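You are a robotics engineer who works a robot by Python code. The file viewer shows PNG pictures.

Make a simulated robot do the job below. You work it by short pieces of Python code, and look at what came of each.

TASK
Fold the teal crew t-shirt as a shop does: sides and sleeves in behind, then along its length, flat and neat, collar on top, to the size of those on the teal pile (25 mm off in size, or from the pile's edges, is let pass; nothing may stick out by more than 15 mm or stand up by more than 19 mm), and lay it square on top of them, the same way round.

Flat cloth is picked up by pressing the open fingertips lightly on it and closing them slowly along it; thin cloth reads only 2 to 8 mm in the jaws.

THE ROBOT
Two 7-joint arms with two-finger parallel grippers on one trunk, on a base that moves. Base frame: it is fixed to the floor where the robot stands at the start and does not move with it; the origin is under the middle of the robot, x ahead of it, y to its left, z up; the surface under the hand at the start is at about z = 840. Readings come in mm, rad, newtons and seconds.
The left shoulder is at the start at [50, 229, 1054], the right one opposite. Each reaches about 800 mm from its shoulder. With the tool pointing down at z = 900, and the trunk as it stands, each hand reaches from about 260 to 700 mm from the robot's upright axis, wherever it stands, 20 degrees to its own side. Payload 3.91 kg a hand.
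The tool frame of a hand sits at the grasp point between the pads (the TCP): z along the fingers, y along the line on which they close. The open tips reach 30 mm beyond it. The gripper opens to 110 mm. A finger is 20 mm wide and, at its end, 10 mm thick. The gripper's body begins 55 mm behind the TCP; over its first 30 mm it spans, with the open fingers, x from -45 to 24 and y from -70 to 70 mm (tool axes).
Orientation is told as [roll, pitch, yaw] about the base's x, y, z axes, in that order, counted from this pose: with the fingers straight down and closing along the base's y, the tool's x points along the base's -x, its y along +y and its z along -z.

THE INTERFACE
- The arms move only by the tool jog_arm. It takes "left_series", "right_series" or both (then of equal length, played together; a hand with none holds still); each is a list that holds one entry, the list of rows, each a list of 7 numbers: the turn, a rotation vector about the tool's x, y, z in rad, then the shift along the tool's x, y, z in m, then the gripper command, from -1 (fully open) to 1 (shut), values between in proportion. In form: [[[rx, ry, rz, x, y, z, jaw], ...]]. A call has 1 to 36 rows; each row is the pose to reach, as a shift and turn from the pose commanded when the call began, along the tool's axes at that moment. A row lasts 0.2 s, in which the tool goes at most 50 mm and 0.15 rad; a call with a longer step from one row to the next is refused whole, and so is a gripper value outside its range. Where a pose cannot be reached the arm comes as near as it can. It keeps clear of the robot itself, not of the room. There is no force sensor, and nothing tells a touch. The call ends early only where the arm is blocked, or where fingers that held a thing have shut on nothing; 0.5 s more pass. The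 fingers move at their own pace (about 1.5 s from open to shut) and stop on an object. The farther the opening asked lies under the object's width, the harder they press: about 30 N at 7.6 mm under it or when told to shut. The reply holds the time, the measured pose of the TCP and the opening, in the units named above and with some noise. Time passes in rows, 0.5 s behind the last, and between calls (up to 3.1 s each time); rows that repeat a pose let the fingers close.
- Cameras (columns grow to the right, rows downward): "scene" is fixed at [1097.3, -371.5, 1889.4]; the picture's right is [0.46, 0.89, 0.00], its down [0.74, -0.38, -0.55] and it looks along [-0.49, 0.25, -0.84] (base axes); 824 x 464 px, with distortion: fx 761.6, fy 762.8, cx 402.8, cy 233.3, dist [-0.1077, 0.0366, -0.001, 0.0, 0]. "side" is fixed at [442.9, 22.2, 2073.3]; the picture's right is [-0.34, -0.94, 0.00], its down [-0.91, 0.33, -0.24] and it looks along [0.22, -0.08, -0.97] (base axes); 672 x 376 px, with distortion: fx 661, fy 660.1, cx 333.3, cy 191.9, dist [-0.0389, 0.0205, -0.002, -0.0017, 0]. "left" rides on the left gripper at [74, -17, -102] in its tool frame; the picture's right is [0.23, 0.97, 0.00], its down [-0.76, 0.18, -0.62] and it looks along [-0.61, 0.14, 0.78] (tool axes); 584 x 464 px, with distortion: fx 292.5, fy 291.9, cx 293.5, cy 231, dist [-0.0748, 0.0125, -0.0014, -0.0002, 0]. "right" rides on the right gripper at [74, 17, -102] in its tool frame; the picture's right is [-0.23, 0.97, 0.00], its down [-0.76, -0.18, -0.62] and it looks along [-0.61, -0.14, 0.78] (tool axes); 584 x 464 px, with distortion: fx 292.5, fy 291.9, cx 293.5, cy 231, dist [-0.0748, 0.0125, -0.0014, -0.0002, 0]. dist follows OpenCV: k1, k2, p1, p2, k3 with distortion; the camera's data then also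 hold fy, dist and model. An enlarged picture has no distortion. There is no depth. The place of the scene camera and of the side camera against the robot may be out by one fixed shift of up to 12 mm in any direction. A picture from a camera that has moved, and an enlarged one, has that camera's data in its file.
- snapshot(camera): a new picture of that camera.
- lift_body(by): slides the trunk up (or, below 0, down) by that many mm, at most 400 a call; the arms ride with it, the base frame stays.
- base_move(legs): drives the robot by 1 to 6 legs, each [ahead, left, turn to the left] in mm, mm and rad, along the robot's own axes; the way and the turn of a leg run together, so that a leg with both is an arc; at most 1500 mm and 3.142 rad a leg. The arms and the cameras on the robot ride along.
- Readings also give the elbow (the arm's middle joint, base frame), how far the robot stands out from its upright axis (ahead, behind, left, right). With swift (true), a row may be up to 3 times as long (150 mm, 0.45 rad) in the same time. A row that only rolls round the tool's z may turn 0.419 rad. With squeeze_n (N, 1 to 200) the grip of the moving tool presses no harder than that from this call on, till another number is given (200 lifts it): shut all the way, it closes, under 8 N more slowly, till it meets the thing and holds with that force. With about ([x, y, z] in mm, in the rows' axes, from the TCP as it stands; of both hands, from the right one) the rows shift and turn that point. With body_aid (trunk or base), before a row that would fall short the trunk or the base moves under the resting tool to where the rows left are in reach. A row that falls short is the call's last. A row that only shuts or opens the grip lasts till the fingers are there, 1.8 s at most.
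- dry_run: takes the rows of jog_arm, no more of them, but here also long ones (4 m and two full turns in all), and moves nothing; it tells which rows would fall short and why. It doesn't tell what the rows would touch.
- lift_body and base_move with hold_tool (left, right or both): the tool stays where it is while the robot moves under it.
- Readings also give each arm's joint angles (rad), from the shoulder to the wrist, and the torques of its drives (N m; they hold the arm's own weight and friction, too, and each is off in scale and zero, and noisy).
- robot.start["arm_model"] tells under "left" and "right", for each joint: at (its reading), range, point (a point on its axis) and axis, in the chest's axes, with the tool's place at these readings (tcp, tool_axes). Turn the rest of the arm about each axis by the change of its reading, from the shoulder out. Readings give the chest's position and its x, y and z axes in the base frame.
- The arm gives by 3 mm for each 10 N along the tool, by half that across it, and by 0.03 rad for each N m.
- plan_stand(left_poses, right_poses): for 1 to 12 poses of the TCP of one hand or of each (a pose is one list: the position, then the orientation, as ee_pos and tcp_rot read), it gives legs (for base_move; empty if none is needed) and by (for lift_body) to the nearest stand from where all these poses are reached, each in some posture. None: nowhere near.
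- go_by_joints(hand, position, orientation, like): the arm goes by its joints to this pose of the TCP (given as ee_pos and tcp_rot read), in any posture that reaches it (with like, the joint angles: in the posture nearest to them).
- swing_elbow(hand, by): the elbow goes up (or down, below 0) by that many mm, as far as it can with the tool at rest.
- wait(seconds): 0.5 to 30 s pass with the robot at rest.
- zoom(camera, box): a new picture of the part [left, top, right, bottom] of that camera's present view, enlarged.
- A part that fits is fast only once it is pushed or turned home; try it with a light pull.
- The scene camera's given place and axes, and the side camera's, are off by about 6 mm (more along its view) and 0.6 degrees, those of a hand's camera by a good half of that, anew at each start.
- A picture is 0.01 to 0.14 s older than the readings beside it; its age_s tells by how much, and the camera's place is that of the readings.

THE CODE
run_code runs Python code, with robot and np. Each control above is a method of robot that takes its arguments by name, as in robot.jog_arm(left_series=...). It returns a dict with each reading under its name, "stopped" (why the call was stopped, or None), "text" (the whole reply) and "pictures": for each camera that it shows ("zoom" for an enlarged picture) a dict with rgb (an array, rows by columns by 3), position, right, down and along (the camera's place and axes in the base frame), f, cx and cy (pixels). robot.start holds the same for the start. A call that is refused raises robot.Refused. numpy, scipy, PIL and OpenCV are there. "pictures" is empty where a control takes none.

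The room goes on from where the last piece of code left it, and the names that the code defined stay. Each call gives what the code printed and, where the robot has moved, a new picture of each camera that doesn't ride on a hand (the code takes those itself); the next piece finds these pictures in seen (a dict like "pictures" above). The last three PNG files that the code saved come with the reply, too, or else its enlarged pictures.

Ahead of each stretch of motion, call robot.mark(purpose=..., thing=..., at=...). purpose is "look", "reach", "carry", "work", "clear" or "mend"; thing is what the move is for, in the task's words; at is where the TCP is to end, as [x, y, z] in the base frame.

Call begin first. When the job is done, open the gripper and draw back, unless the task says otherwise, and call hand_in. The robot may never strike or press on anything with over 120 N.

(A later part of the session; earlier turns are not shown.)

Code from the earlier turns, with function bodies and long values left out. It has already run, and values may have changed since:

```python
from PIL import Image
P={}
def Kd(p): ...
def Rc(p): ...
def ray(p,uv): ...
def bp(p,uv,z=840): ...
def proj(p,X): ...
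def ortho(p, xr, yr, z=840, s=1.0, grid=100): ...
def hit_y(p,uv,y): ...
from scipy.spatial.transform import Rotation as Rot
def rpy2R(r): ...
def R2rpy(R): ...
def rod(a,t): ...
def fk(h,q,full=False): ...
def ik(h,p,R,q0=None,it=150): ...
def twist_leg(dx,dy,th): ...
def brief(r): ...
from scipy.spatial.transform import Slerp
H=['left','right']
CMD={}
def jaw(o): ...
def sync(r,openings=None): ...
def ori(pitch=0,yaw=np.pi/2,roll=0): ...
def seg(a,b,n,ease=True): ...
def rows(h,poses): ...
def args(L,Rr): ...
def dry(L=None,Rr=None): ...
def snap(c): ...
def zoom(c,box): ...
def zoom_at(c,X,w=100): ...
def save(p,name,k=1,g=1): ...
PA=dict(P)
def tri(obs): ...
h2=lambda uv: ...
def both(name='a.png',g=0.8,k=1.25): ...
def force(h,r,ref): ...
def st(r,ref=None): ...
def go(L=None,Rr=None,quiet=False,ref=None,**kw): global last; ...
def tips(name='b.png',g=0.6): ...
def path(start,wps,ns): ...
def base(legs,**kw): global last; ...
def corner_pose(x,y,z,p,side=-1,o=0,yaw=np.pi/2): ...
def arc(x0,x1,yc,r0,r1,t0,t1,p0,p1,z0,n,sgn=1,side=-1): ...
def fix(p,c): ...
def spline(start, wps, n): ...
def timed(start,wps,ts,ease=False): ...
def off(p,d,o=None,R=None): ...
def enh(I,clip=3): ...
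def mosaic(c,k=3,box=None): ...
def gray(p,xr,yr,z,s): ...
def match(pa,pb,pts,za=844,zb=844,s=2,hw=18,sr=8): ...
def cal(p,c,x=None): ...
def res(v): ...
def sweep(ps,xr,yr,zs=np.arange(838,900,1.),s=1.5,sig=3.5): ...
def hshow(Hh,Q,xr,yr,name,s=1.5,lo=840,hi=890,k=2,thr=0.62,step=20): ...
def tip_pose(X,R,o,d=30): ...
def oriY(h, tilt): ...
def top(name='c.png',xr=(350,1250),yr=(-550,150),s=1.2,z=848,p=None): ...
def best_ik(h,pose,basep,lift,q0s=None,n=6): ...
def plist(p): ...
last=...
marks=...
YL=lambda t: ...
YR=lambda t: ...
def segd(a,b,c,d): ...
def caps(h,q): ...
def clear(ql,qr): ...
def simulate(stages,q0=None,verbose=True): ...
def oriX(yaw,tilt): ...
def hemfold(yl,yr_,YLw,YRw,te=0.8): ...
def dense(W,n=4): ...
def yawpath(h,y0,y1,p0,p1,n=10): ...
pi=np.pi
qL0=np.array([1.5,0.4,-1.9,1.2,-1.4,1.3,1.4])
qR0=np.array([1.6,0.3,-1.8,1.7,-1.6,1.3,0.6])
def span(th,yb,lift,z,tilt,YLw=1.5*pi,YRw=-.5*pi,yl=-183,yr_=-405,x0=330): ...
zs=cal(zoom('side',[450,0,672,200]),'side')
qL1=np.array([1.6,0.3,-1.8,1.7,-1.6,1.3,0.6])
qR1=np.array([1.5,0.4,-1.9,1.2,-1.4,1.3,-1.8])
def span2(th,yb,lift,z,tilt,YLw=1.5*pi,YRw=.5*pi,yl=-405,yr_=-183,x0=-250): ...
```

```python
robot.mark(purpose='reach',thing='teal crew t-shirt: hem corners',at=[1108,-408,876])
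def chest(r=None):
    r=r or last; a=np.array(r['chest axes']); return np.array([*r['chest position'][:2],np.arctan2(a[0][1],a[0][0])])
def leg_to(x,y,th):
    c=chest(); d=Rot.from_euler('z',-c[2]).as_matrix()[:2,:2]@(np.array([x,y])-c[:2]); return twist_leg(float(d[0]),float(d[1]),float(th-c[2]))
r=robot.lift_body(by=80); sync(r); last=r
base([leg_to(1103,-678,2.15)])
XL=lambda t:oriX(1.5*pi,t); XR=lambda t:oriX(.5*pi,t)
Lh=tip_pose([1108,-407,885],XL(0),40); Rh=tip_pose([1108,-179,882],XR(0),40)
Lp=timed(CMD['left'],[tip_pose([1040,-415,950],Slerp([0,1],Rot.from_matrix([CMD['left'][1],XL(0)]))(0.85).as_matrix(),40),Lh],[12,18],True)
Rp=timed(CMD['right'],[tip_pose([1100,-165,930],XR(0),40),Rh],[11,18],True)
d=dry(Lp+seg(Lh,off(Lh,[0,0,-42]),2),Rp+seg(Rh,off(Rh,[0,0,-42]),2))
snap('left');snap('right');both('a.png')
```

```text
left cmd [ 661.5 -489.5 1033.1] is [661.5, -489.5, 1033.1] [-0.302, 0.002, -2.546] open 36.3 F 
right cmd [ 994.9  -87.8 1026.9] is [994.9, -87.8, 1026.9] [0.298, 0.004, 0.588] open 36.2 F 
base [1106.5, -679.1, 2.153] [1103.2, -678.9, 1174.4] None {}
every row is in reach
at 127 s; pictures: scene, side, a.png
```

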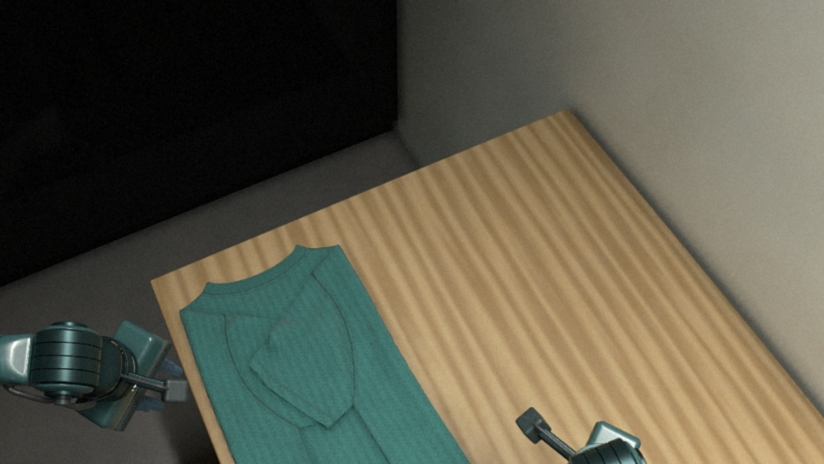

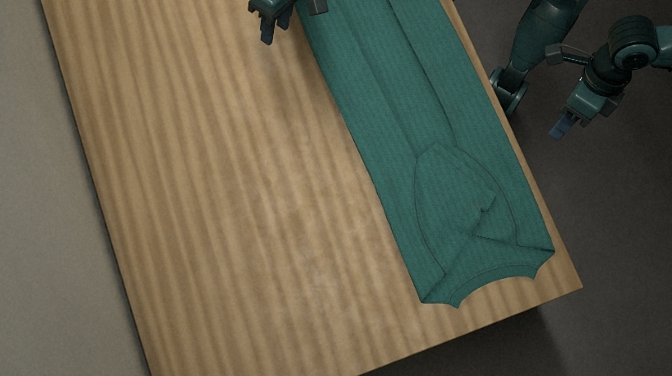

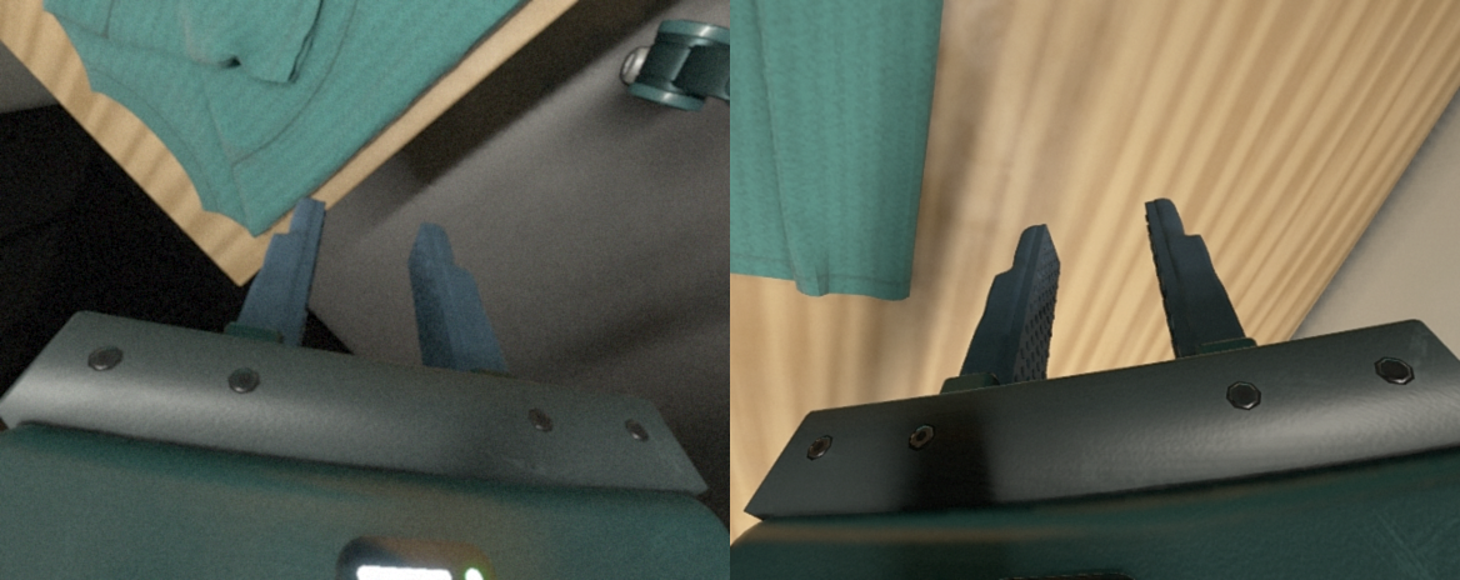

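```python
M5={c:cal(mosaic(c,k,b),c) for c,k,b in [('scene',3,[120,200,600,464]),('side',3,[220,0,600,330])]}
go(Lp,Rp)
snap('left');snap('right');both('a.png')
xr,yr=(1040,1180),(-470,-330); a=marks(ortho(cal(P['left'],'left'),xr,yr,z=850,s=4,grid=20),xr,yr,4,[(1128,1138,-417,-397),(1078,1088,-417,-397)])
xr,yr=(1040,1180),(-260,-120); b=marks(ortho(cal(P['right'],'right'),xr,yr,z=850,s=4,grid=20),xr,yr,4,[(1128,1138,-189,-169),(1078,1088,-189,-169)])
Image.fromarray(np.hstack([b,a])).save('b.png')
xr,yr=(420,820),(-470,-130)
Hh,Q=sweep([M5['scene'],M5['side']],xr,yr); hshow(Hh,Q,xr,yr,'c.png',k=1.7)
```

```text
left cmd [1108. -407.  915.] is [1108.2, -406.7, 914.5] [-0.003, 0.0, -1.572] open 39.4 F 
right cmd [1108. -179.  912.] is [1108.3, -178.7, 912.2] [0.002, 0.0, 1.571] open 39.0 F
at 131 s; pictures: scene, side, a.png, b.png, c.png
```

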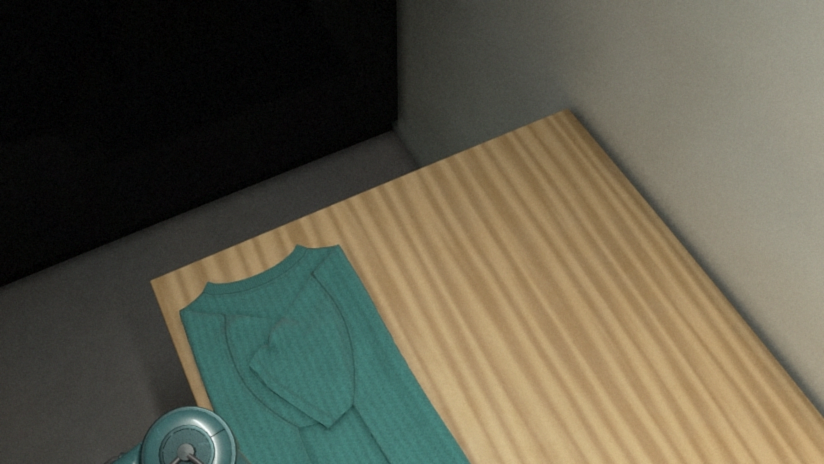

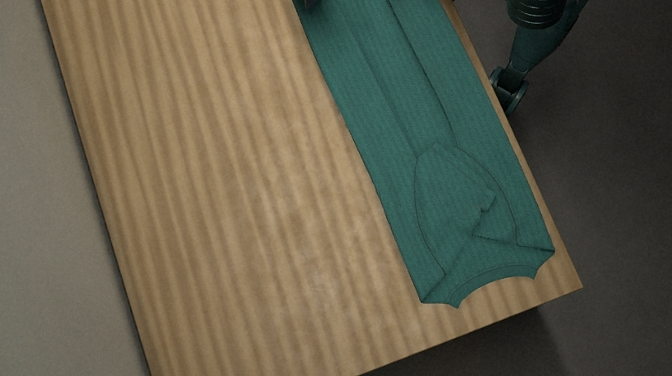

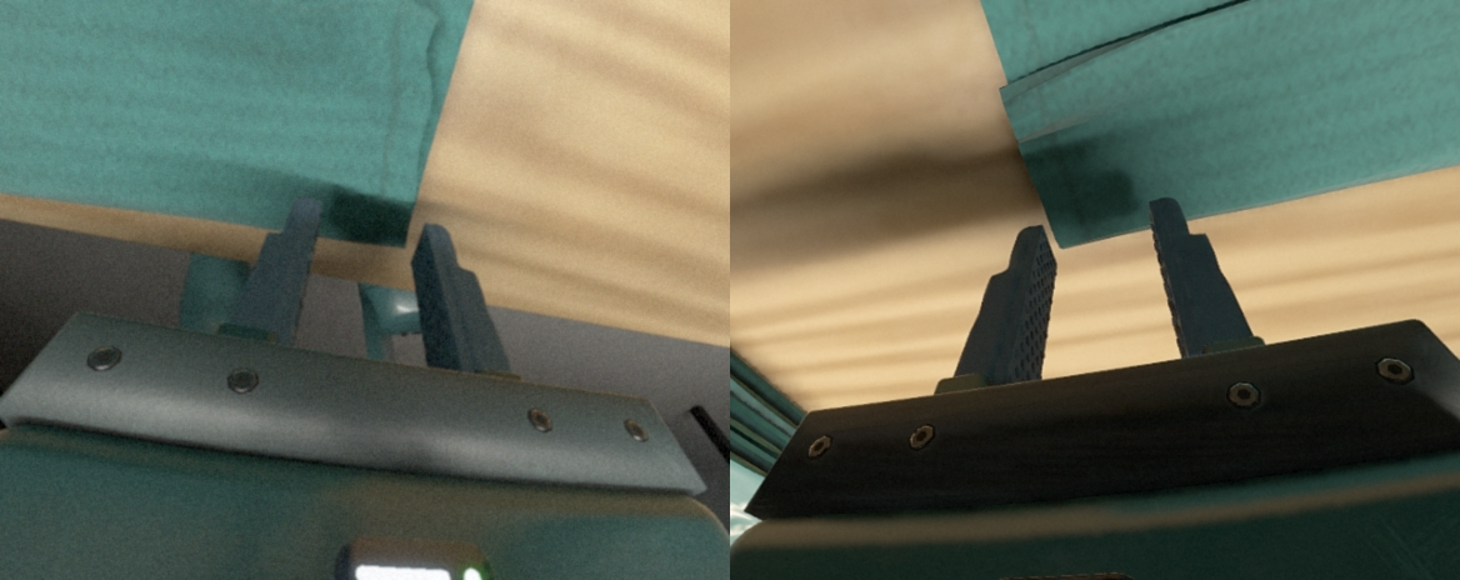

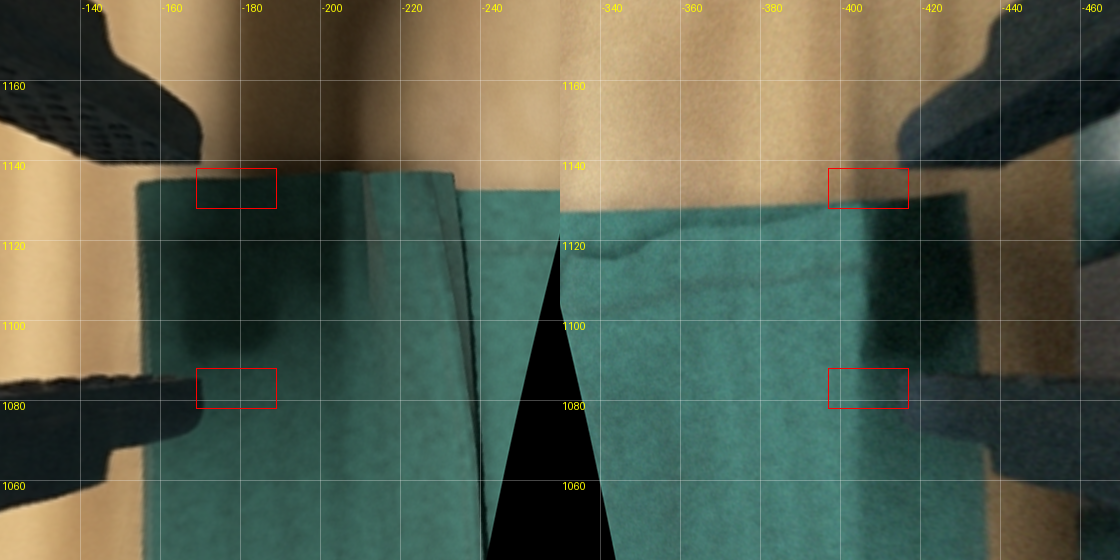

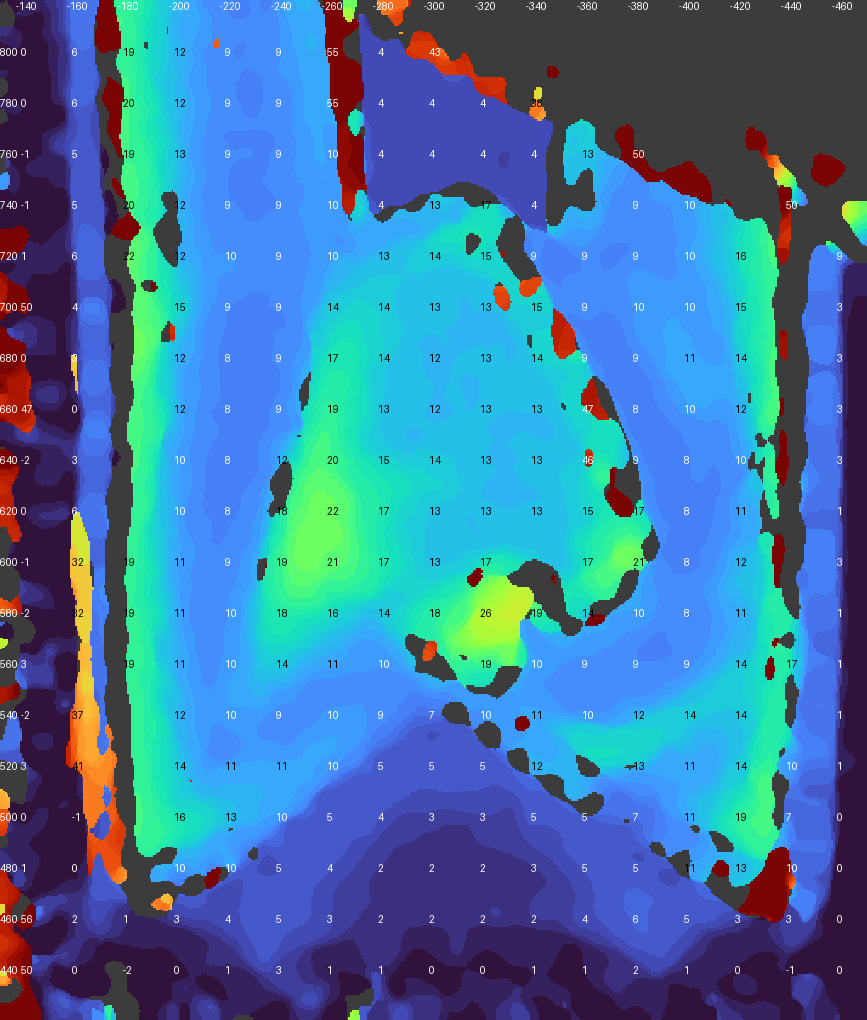

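```python
ref=last
Lg=tip_pose([1099,-406,842.5],XL(0),40); Rg=tip_pose([1103,-180,837],XR(0),40)
Lp=timed(CMD['left'],[off(Lg,[0,0,16]),Lg],[3,7]); Rp=timed(CMD['right'],[off(Rg,[0,0,16]),Rg],[3,7])
r=go(Lp,Rp,ref=ref)
tips('b.png')
```

```text
left cmd [1099.  -406.   872.5] is [1099.1, -406.3, 875.4] [-0.004, 0.003, -1.571] open 39.4 F [-0.5  0.9  5.5]
right cmd [1103. -180.  867.] is [1102.9, -179.9, 871.1] [0.0, -0.002, 1.571] open 39.2 F [ 1.7 -0.1  8.9]
at 133 s; pictures: scene, side, b.png
```

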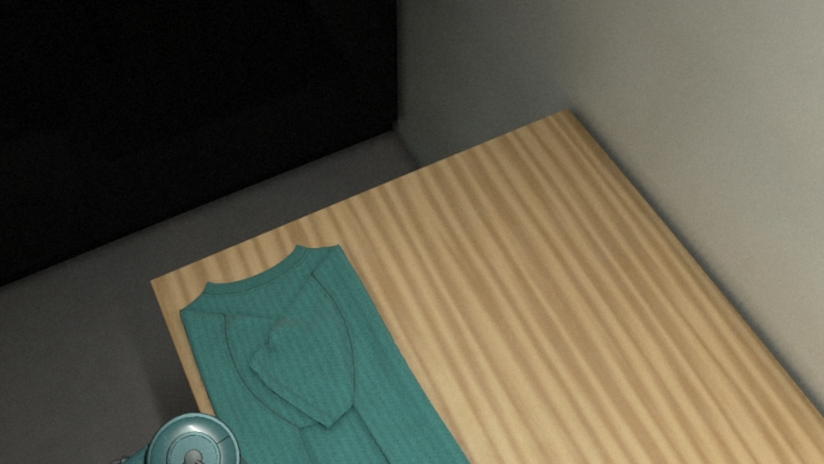

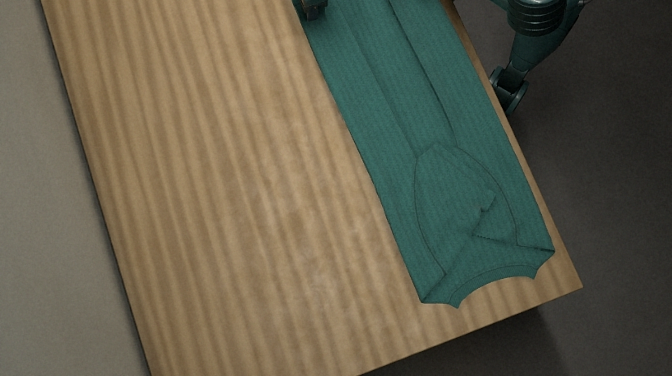

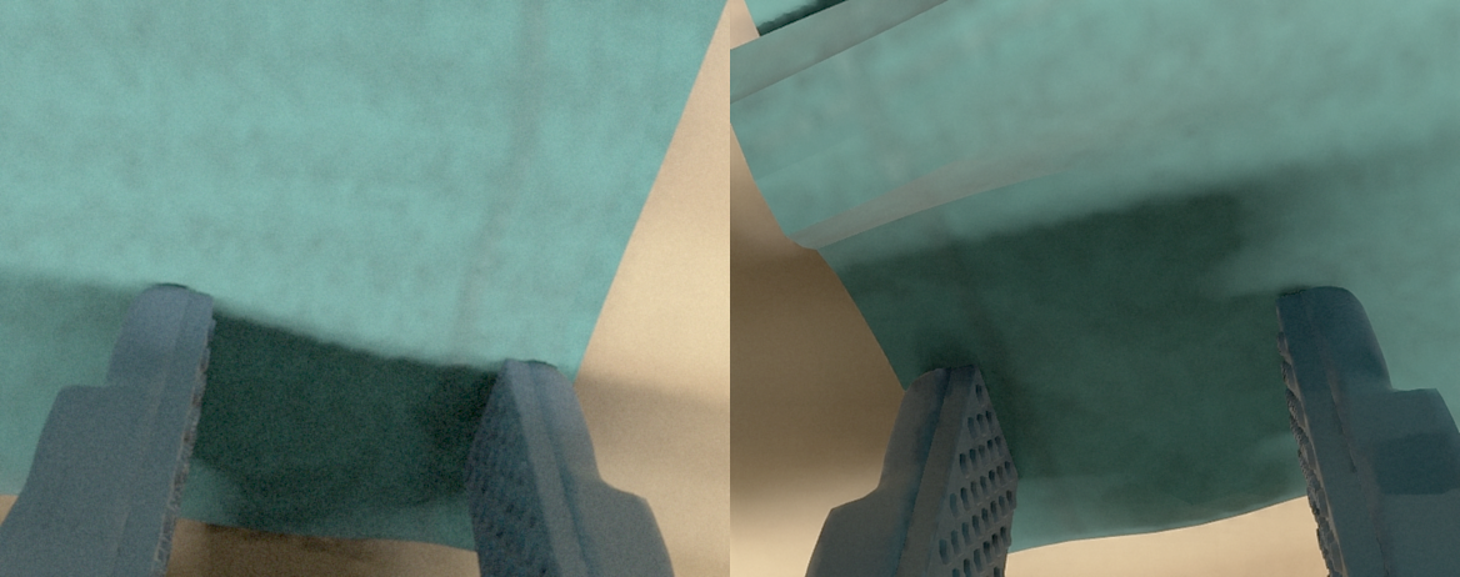

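```python
l0,r0=CMD['left'],CMD['right']
r=go(seg(l0,off(l0,[-16,0,-0.3],0),10,False),seg(r0,off(r0,[-16,0,0.7],0),10,False),ref=ref)
tips('b.png'); snap('left');snap('right');both('a.png')
Lp=timed(CMD['left'],[tip_pose([1078,-406,866],XL(0),0),tip_pose([965,-413,972],XL(0.05),0),tip_pose([838,-419,1065],XL(0.15),0)],[2.5,9,16],True)
Rp=timed(CMD['right'],[tip_pose([1082,-180,861],XR(0),0),tip_pose([969,-187,967],XR(0.05),0),tip_pose([842,-193,1060],XR(0.15),0)],[2.5,9,16],True)
d=dry(Lp,Rp)
```

```text
left cmd [1083.  -406.   872.2] is [1084.9, -406.3, 875.7] [0.011, 0.005, -1.575] open 4.2 F [2.6 1.  5.6]
right cmd [1087.  -180.   867.7] is [1087.6, -179.5, 871.7] [-0.004, -0.007, 1.569] open 8.0 F [2.6 0.8 8.3]
every row is in reach
at 136 s; pictures: scene, side, b.png, a.png
```

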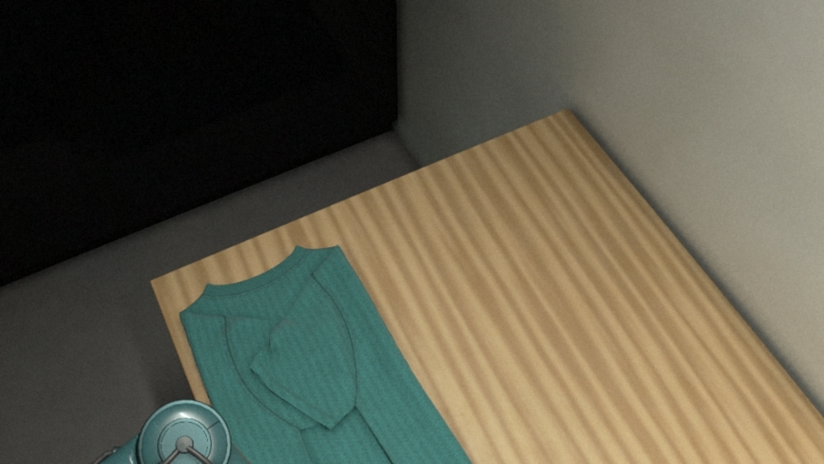

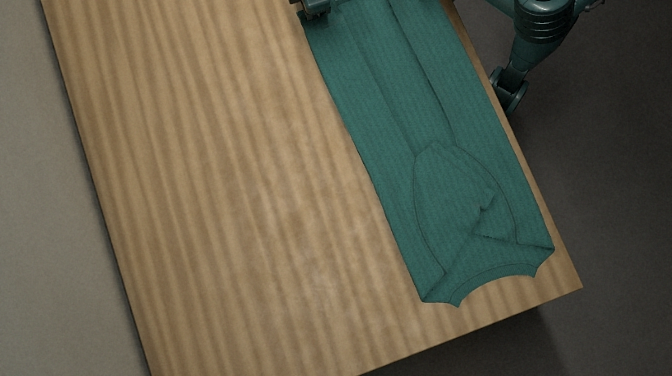

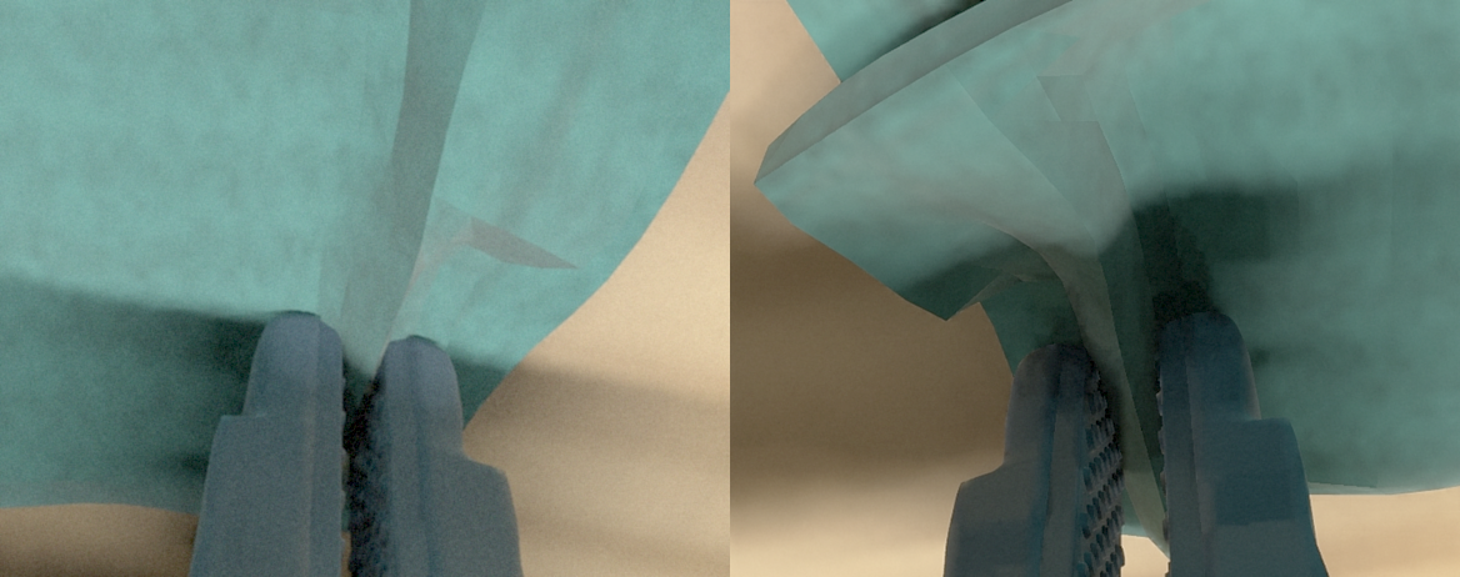

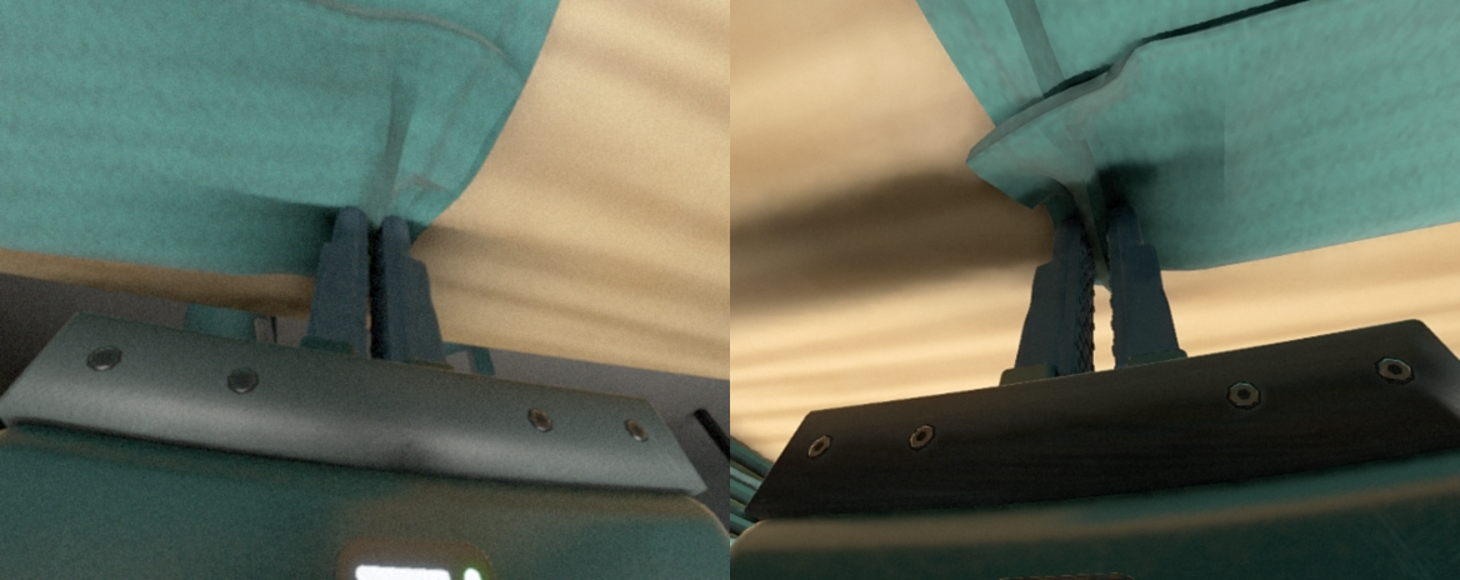

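```python
robot.mark(purpose='work',thing='teal crew t-shirt: fold hem up to the shoulders',at=[500,-420,887])
go(Lp[:4],Rp[:4])
tips('b.png'); snap('left');snap('right');both('a.png')
```

```text
left cmd [1073.3 -406.2  905.6] is [1072.4, -406.4, 906.1] [0.003, 0.004, -1.572] open 4.2 F 
right cmd [1077.3 -180.2  900.5] is [1077.7, -179.9, 900.8] [-0.009, 0.0, 1.569] open 7.5 F
at 138 s; pictures: scene, side, b.png, a.png
```

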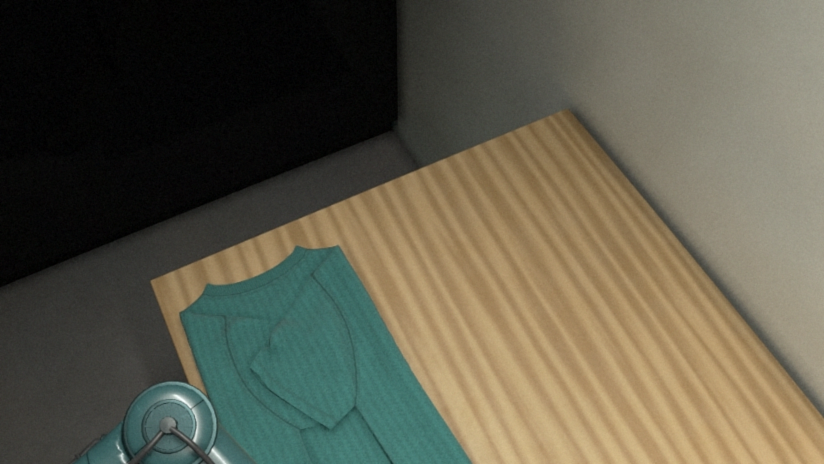

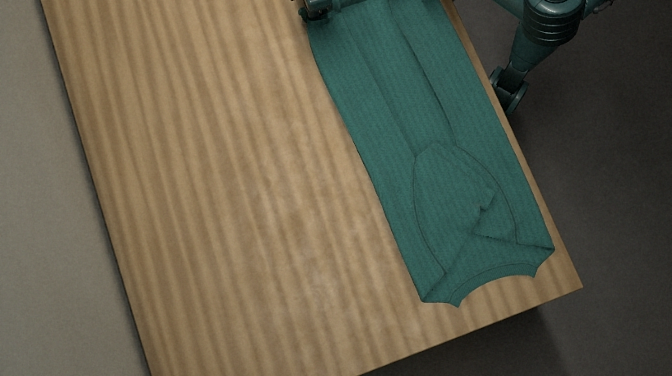

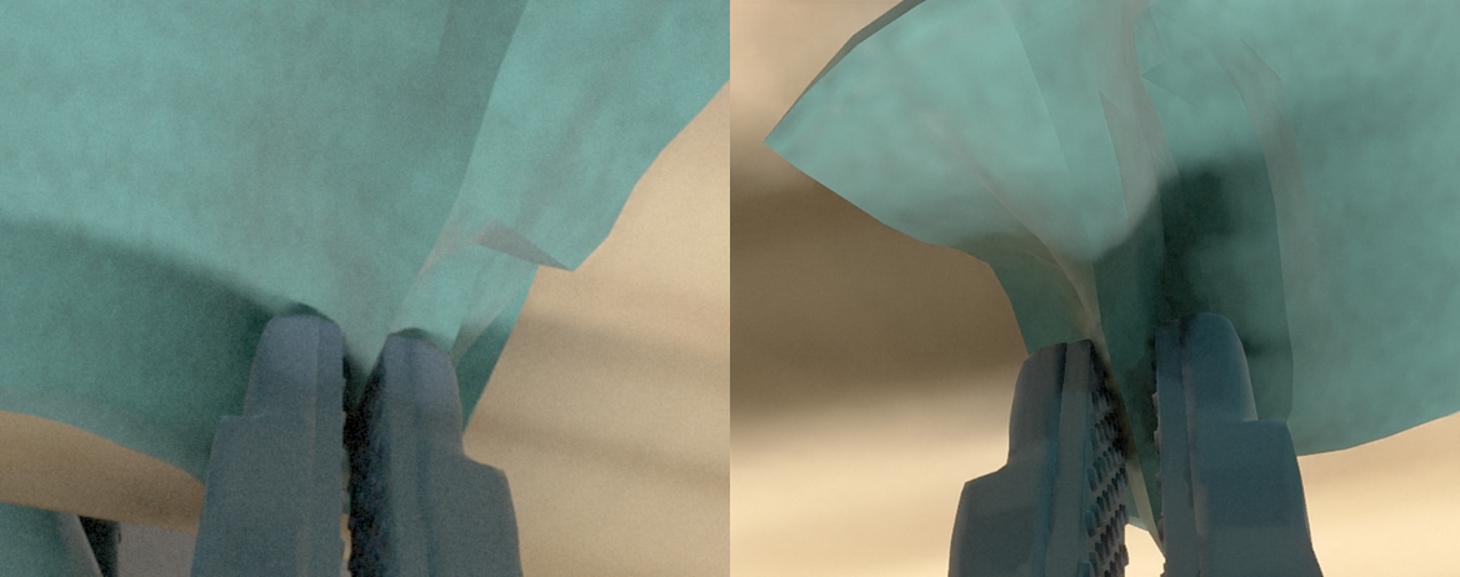

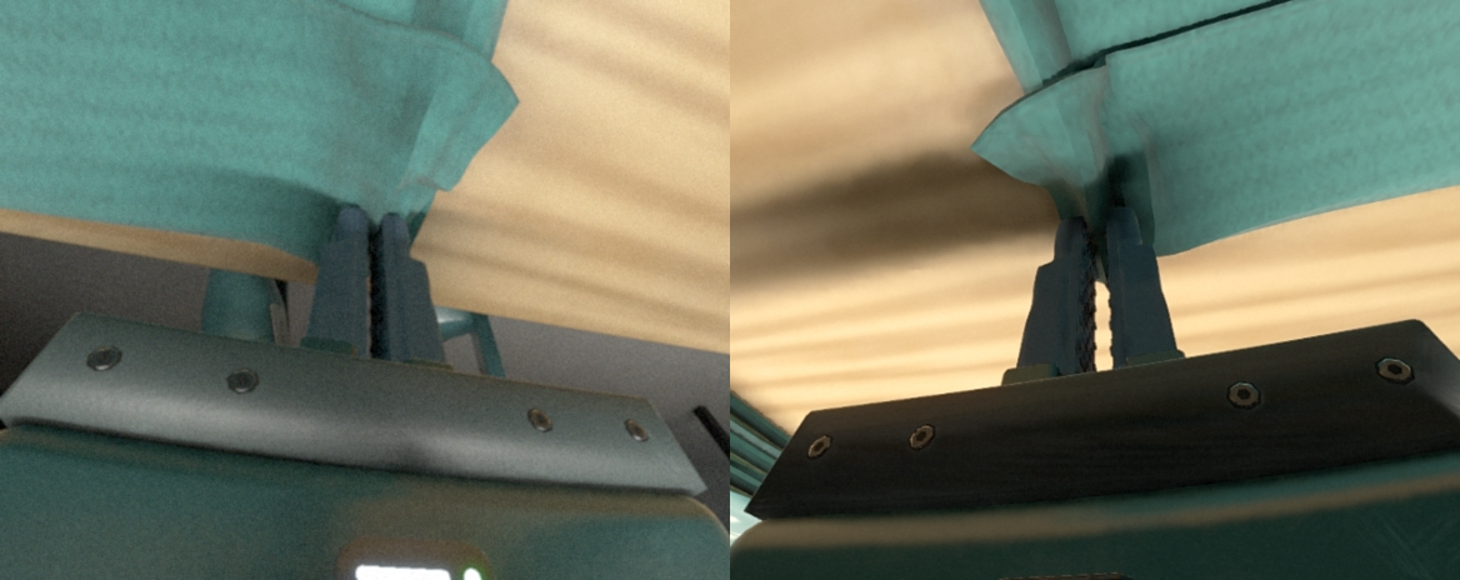

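```python
robot.mark(purpose='mend',thing='teal crew t-shirt: regrip near hem corner',at=[1086,-406,876])
Lq=timed(CMD['left'],[tip_pose([1084,-406,847.5],XL(0),0),tip_pose([1111,-406,847.5],XL(0),60)],[3,9])
Rq=timed(CMD['right'],[tip_pose([1087,-180,846],XR(0),0),tip_pose([1087,-180,846],XR(0),0)],[3,9])
r=go(Lq,Rq,ref=ref)
save(zoom('left',[140,40,460,280]),'a.png',2,0.6)
xr,yr=(1040,1180),(-470,-330); ortho(cal(snap('left'),'left'),xr,yr,z=847,s=5,grid=20).save('b.png')
```

```text
left cmd [1111.  -406.   877.5] is [1111.6, -406.1, 877.2] [0.0, 0.0, -1.571] open 59.5 F [-0.9  0.5  1.2]
right cmd [1087. -180.  876.] is [1087.3, -180.1, 876.9] [-0.002, -0.003, 1.571] open 6.9 F [-0.6  0.4 -1.3]
at 140 s; pictures: scene, side, a.png, b.png
```

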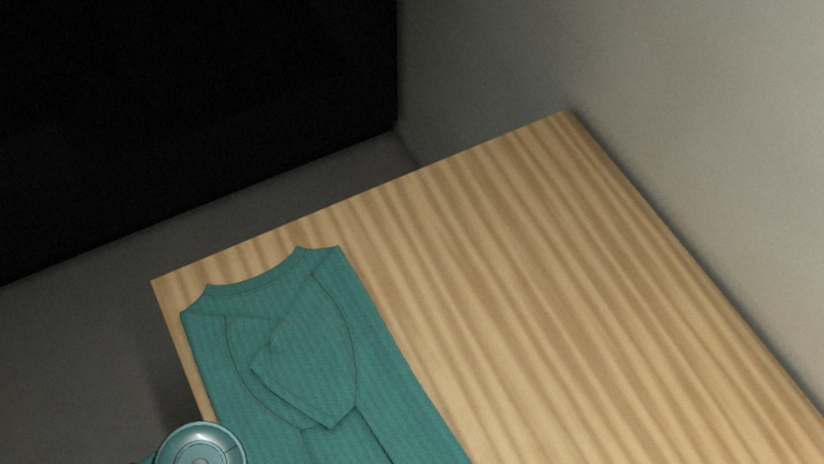

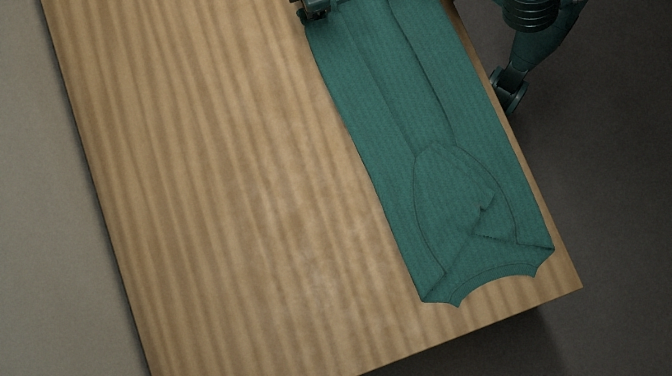

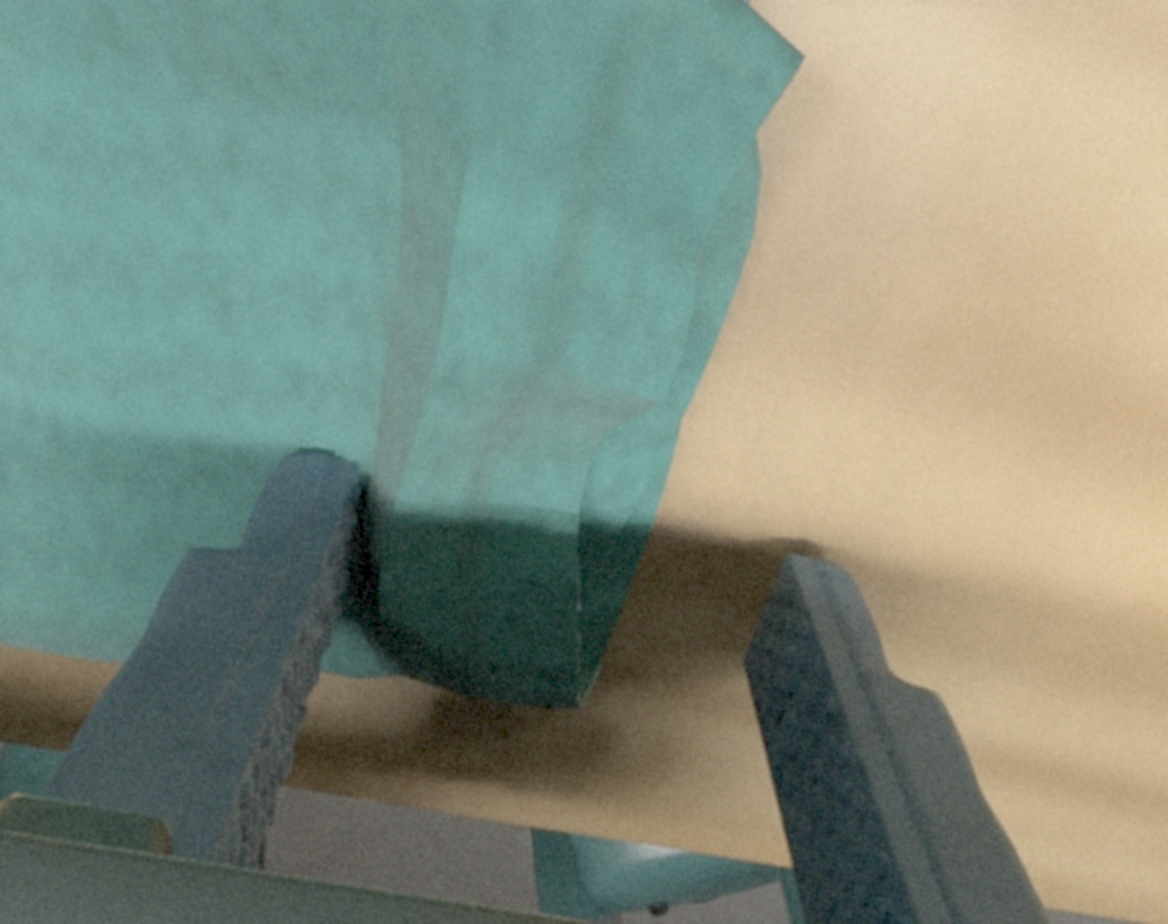

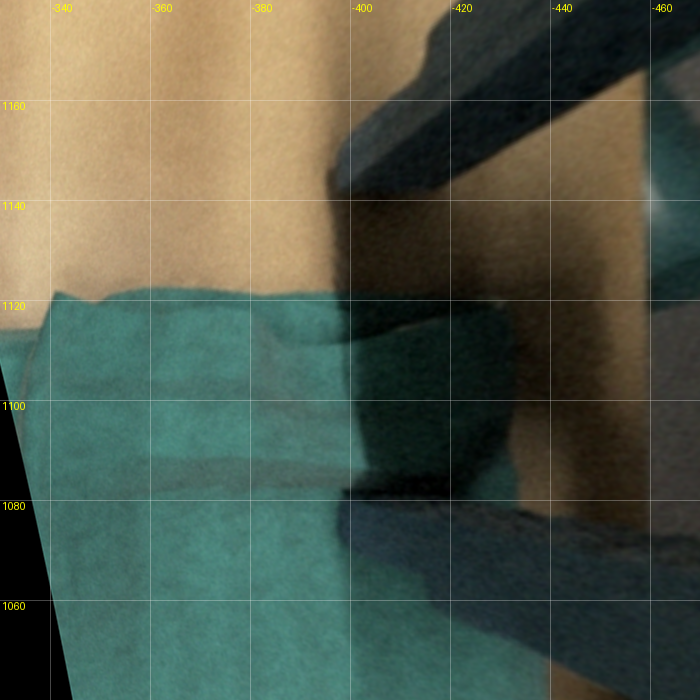

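```python
Lq=timed(CMD['left'],[tip_pose([1110,-406,840],XL(-0.06),58),tip_pose([1098,-406,840],XL(-0.1),34),tip_pose([1082,-406,840.5],XL(-0.16),0)],[2,7,14])
d=dry(Lq,None)
if 'every row' in d['text']: r=go(Lq,None,ref=ref)
tips('b.png'); snap('left');snap('right');both('a.png')
```

```text
every row is in reach
left cmd [1086.8 -406.   870.1] is [1089.3, -405.8, 873.7] [-0.155, -0.002, -1.576] open 6.4 F [2.4 1.2 6.1]
right cmd [1087. -180.  876.] is [1087.5, -180.4, 877.0] [-0.002, -0.003, 1.571] open 6.9 F [-0.8  0.3 -1.7]
at 143 s; pictures: scene, side, b.png, a.png
```

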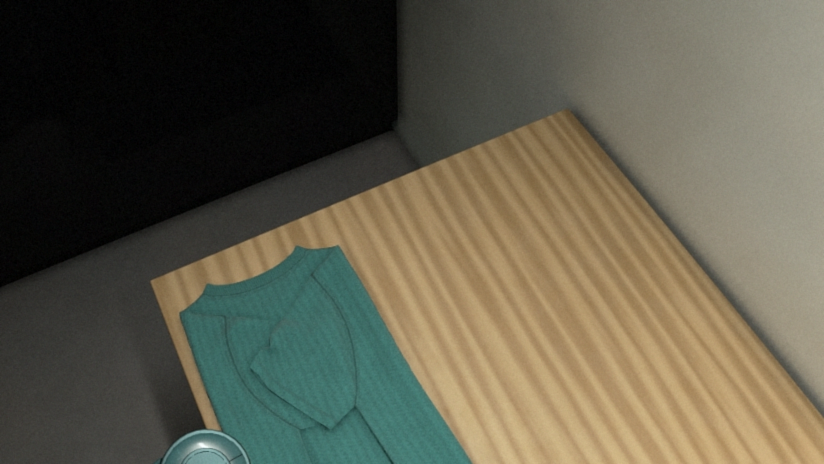

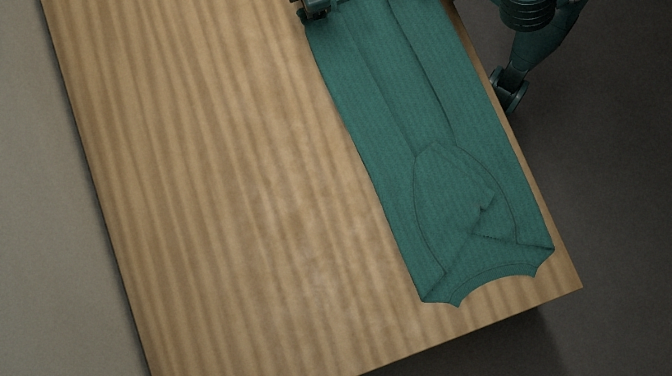

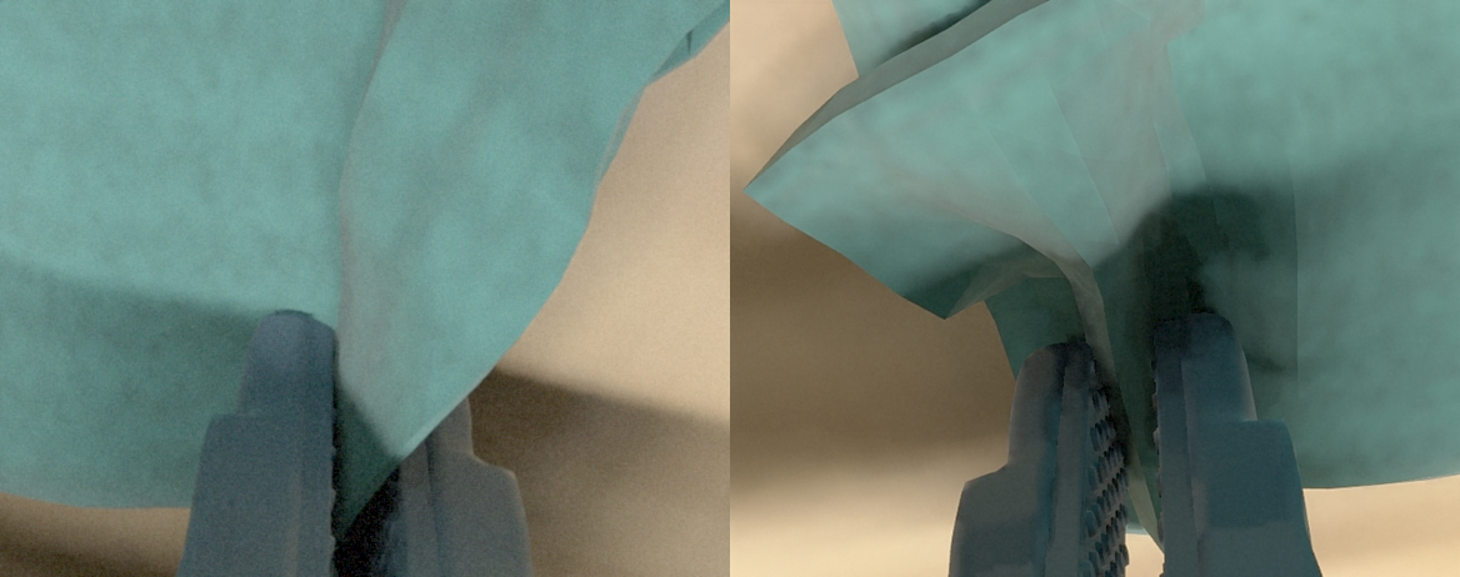

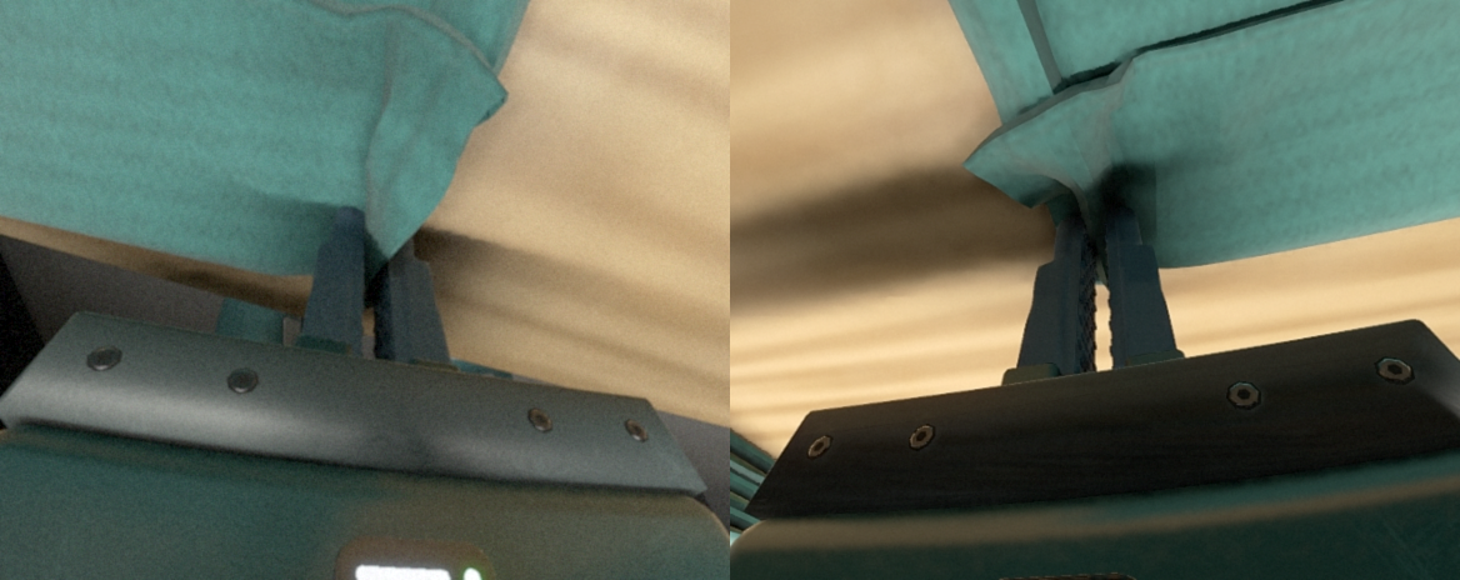

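```python
robot.mark(purpose='work',thing='teal crew t-shirt: fold hem up to the shoulders',at=[500,-420,887])
Lp=timed(CMD['left'],[tip_pose([1078,-406,866],XL(-0.05),0),tip_pose([965,-411,972],XL(0.05),0),tip_pose([838,-416,1065],XL(0.15),0)],[2.5,9,16],True)
Rp=timed(CMD['right'],[tip_pose([1081,-180,861],XR(0),0),tip_pose([968,-185,967],XR(0.05),0),tip_pose([841,-190,1060],XR(0.15),0)],[2.5,9,16],True)
d=dry(Lp,Rp)
if 'every row' in d['text']:
    go(Lp,Rp)
    snap('left');snap('right');both('a.png')
    top()
    c=chest(); q0={h:np.array(last[h+'_joint angles']) for h in H}
    for dxb in (290,310):
        bl=[(c[0]-dxb*s,c[1],c[2],120) for s in np.linspace(0,1,8)]
        q,_=simulate([('hold',bl,[Lp[-1]]*8,[Rp[-1]]*8)],q0)
        Ld=dense([tip_pose([738,-418,1065],XL(0.15),0),tip_pose([640,-420,974],XL(0.55),0),tip_pose([522,-420,866],XL(0.8),0)])
        Rd=dense([tip_pose([741,-192,1060],XR(0.15),0),tip_pose([642,-194,969],XR(0.55),0),tip_pose([523,-194,861],XR(0.8),0)])
        simulate([('down',(c[0]-dxb-100,c[1],c[2],120),Ld,Rd)],q)
```

```text
every row is in reach
left cmd [ 833.5 -416.  1094.7] is [833.7, -415.4, 1094.5] [0.145, 0.0, -1.567] open 5.0 F 
right cmd [ 836.5 -190.  1089.7] is [836.9, -190.8, 1089.7] [-0.15, -0.002, 1.571] open 6.7 F 
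   hold err 0.000 0.001 arm-arm 26 torso 39 margin 0.19 0.20 [1.9, -0.2, -1.4, 1.8, -1.2, 1.4, 1.4] [2.0, 1.0, -1.8, 1.9, -1.3, 1.8, -1.7]
   down err 0.000 0.085 arm-arm 20 torso 37 margin 0.19 0.03 [1.1, 0.7, -1.5, 1.9, -1.2, 1.1, 0.3] [1.4, -0.3, -2.1, 0.2, -1.5, 2.0, -2.0]
   hold err 0.000 0.000 arm-arm 26 torso 35 margin 0.12 0.18 [1.9, -0.3, -1.4, 1.7, -1.2, 1.4, 1.4] [2.0, 1.1, -1.8, 2.0, -1.3, 1.8, -1.7]
   down err 0.000 0.001 arm-arm 25 torso 34 margin 0.13 0.04 [1.2, 0.7, -1.6, 1.9, -1.2, 1.0, 0.4] [1.4, -0.3, -2.1, 0.4, -1.5, 2.0, -2.0]
at 148 s; pictures: scene, side, a.png, c.png
```

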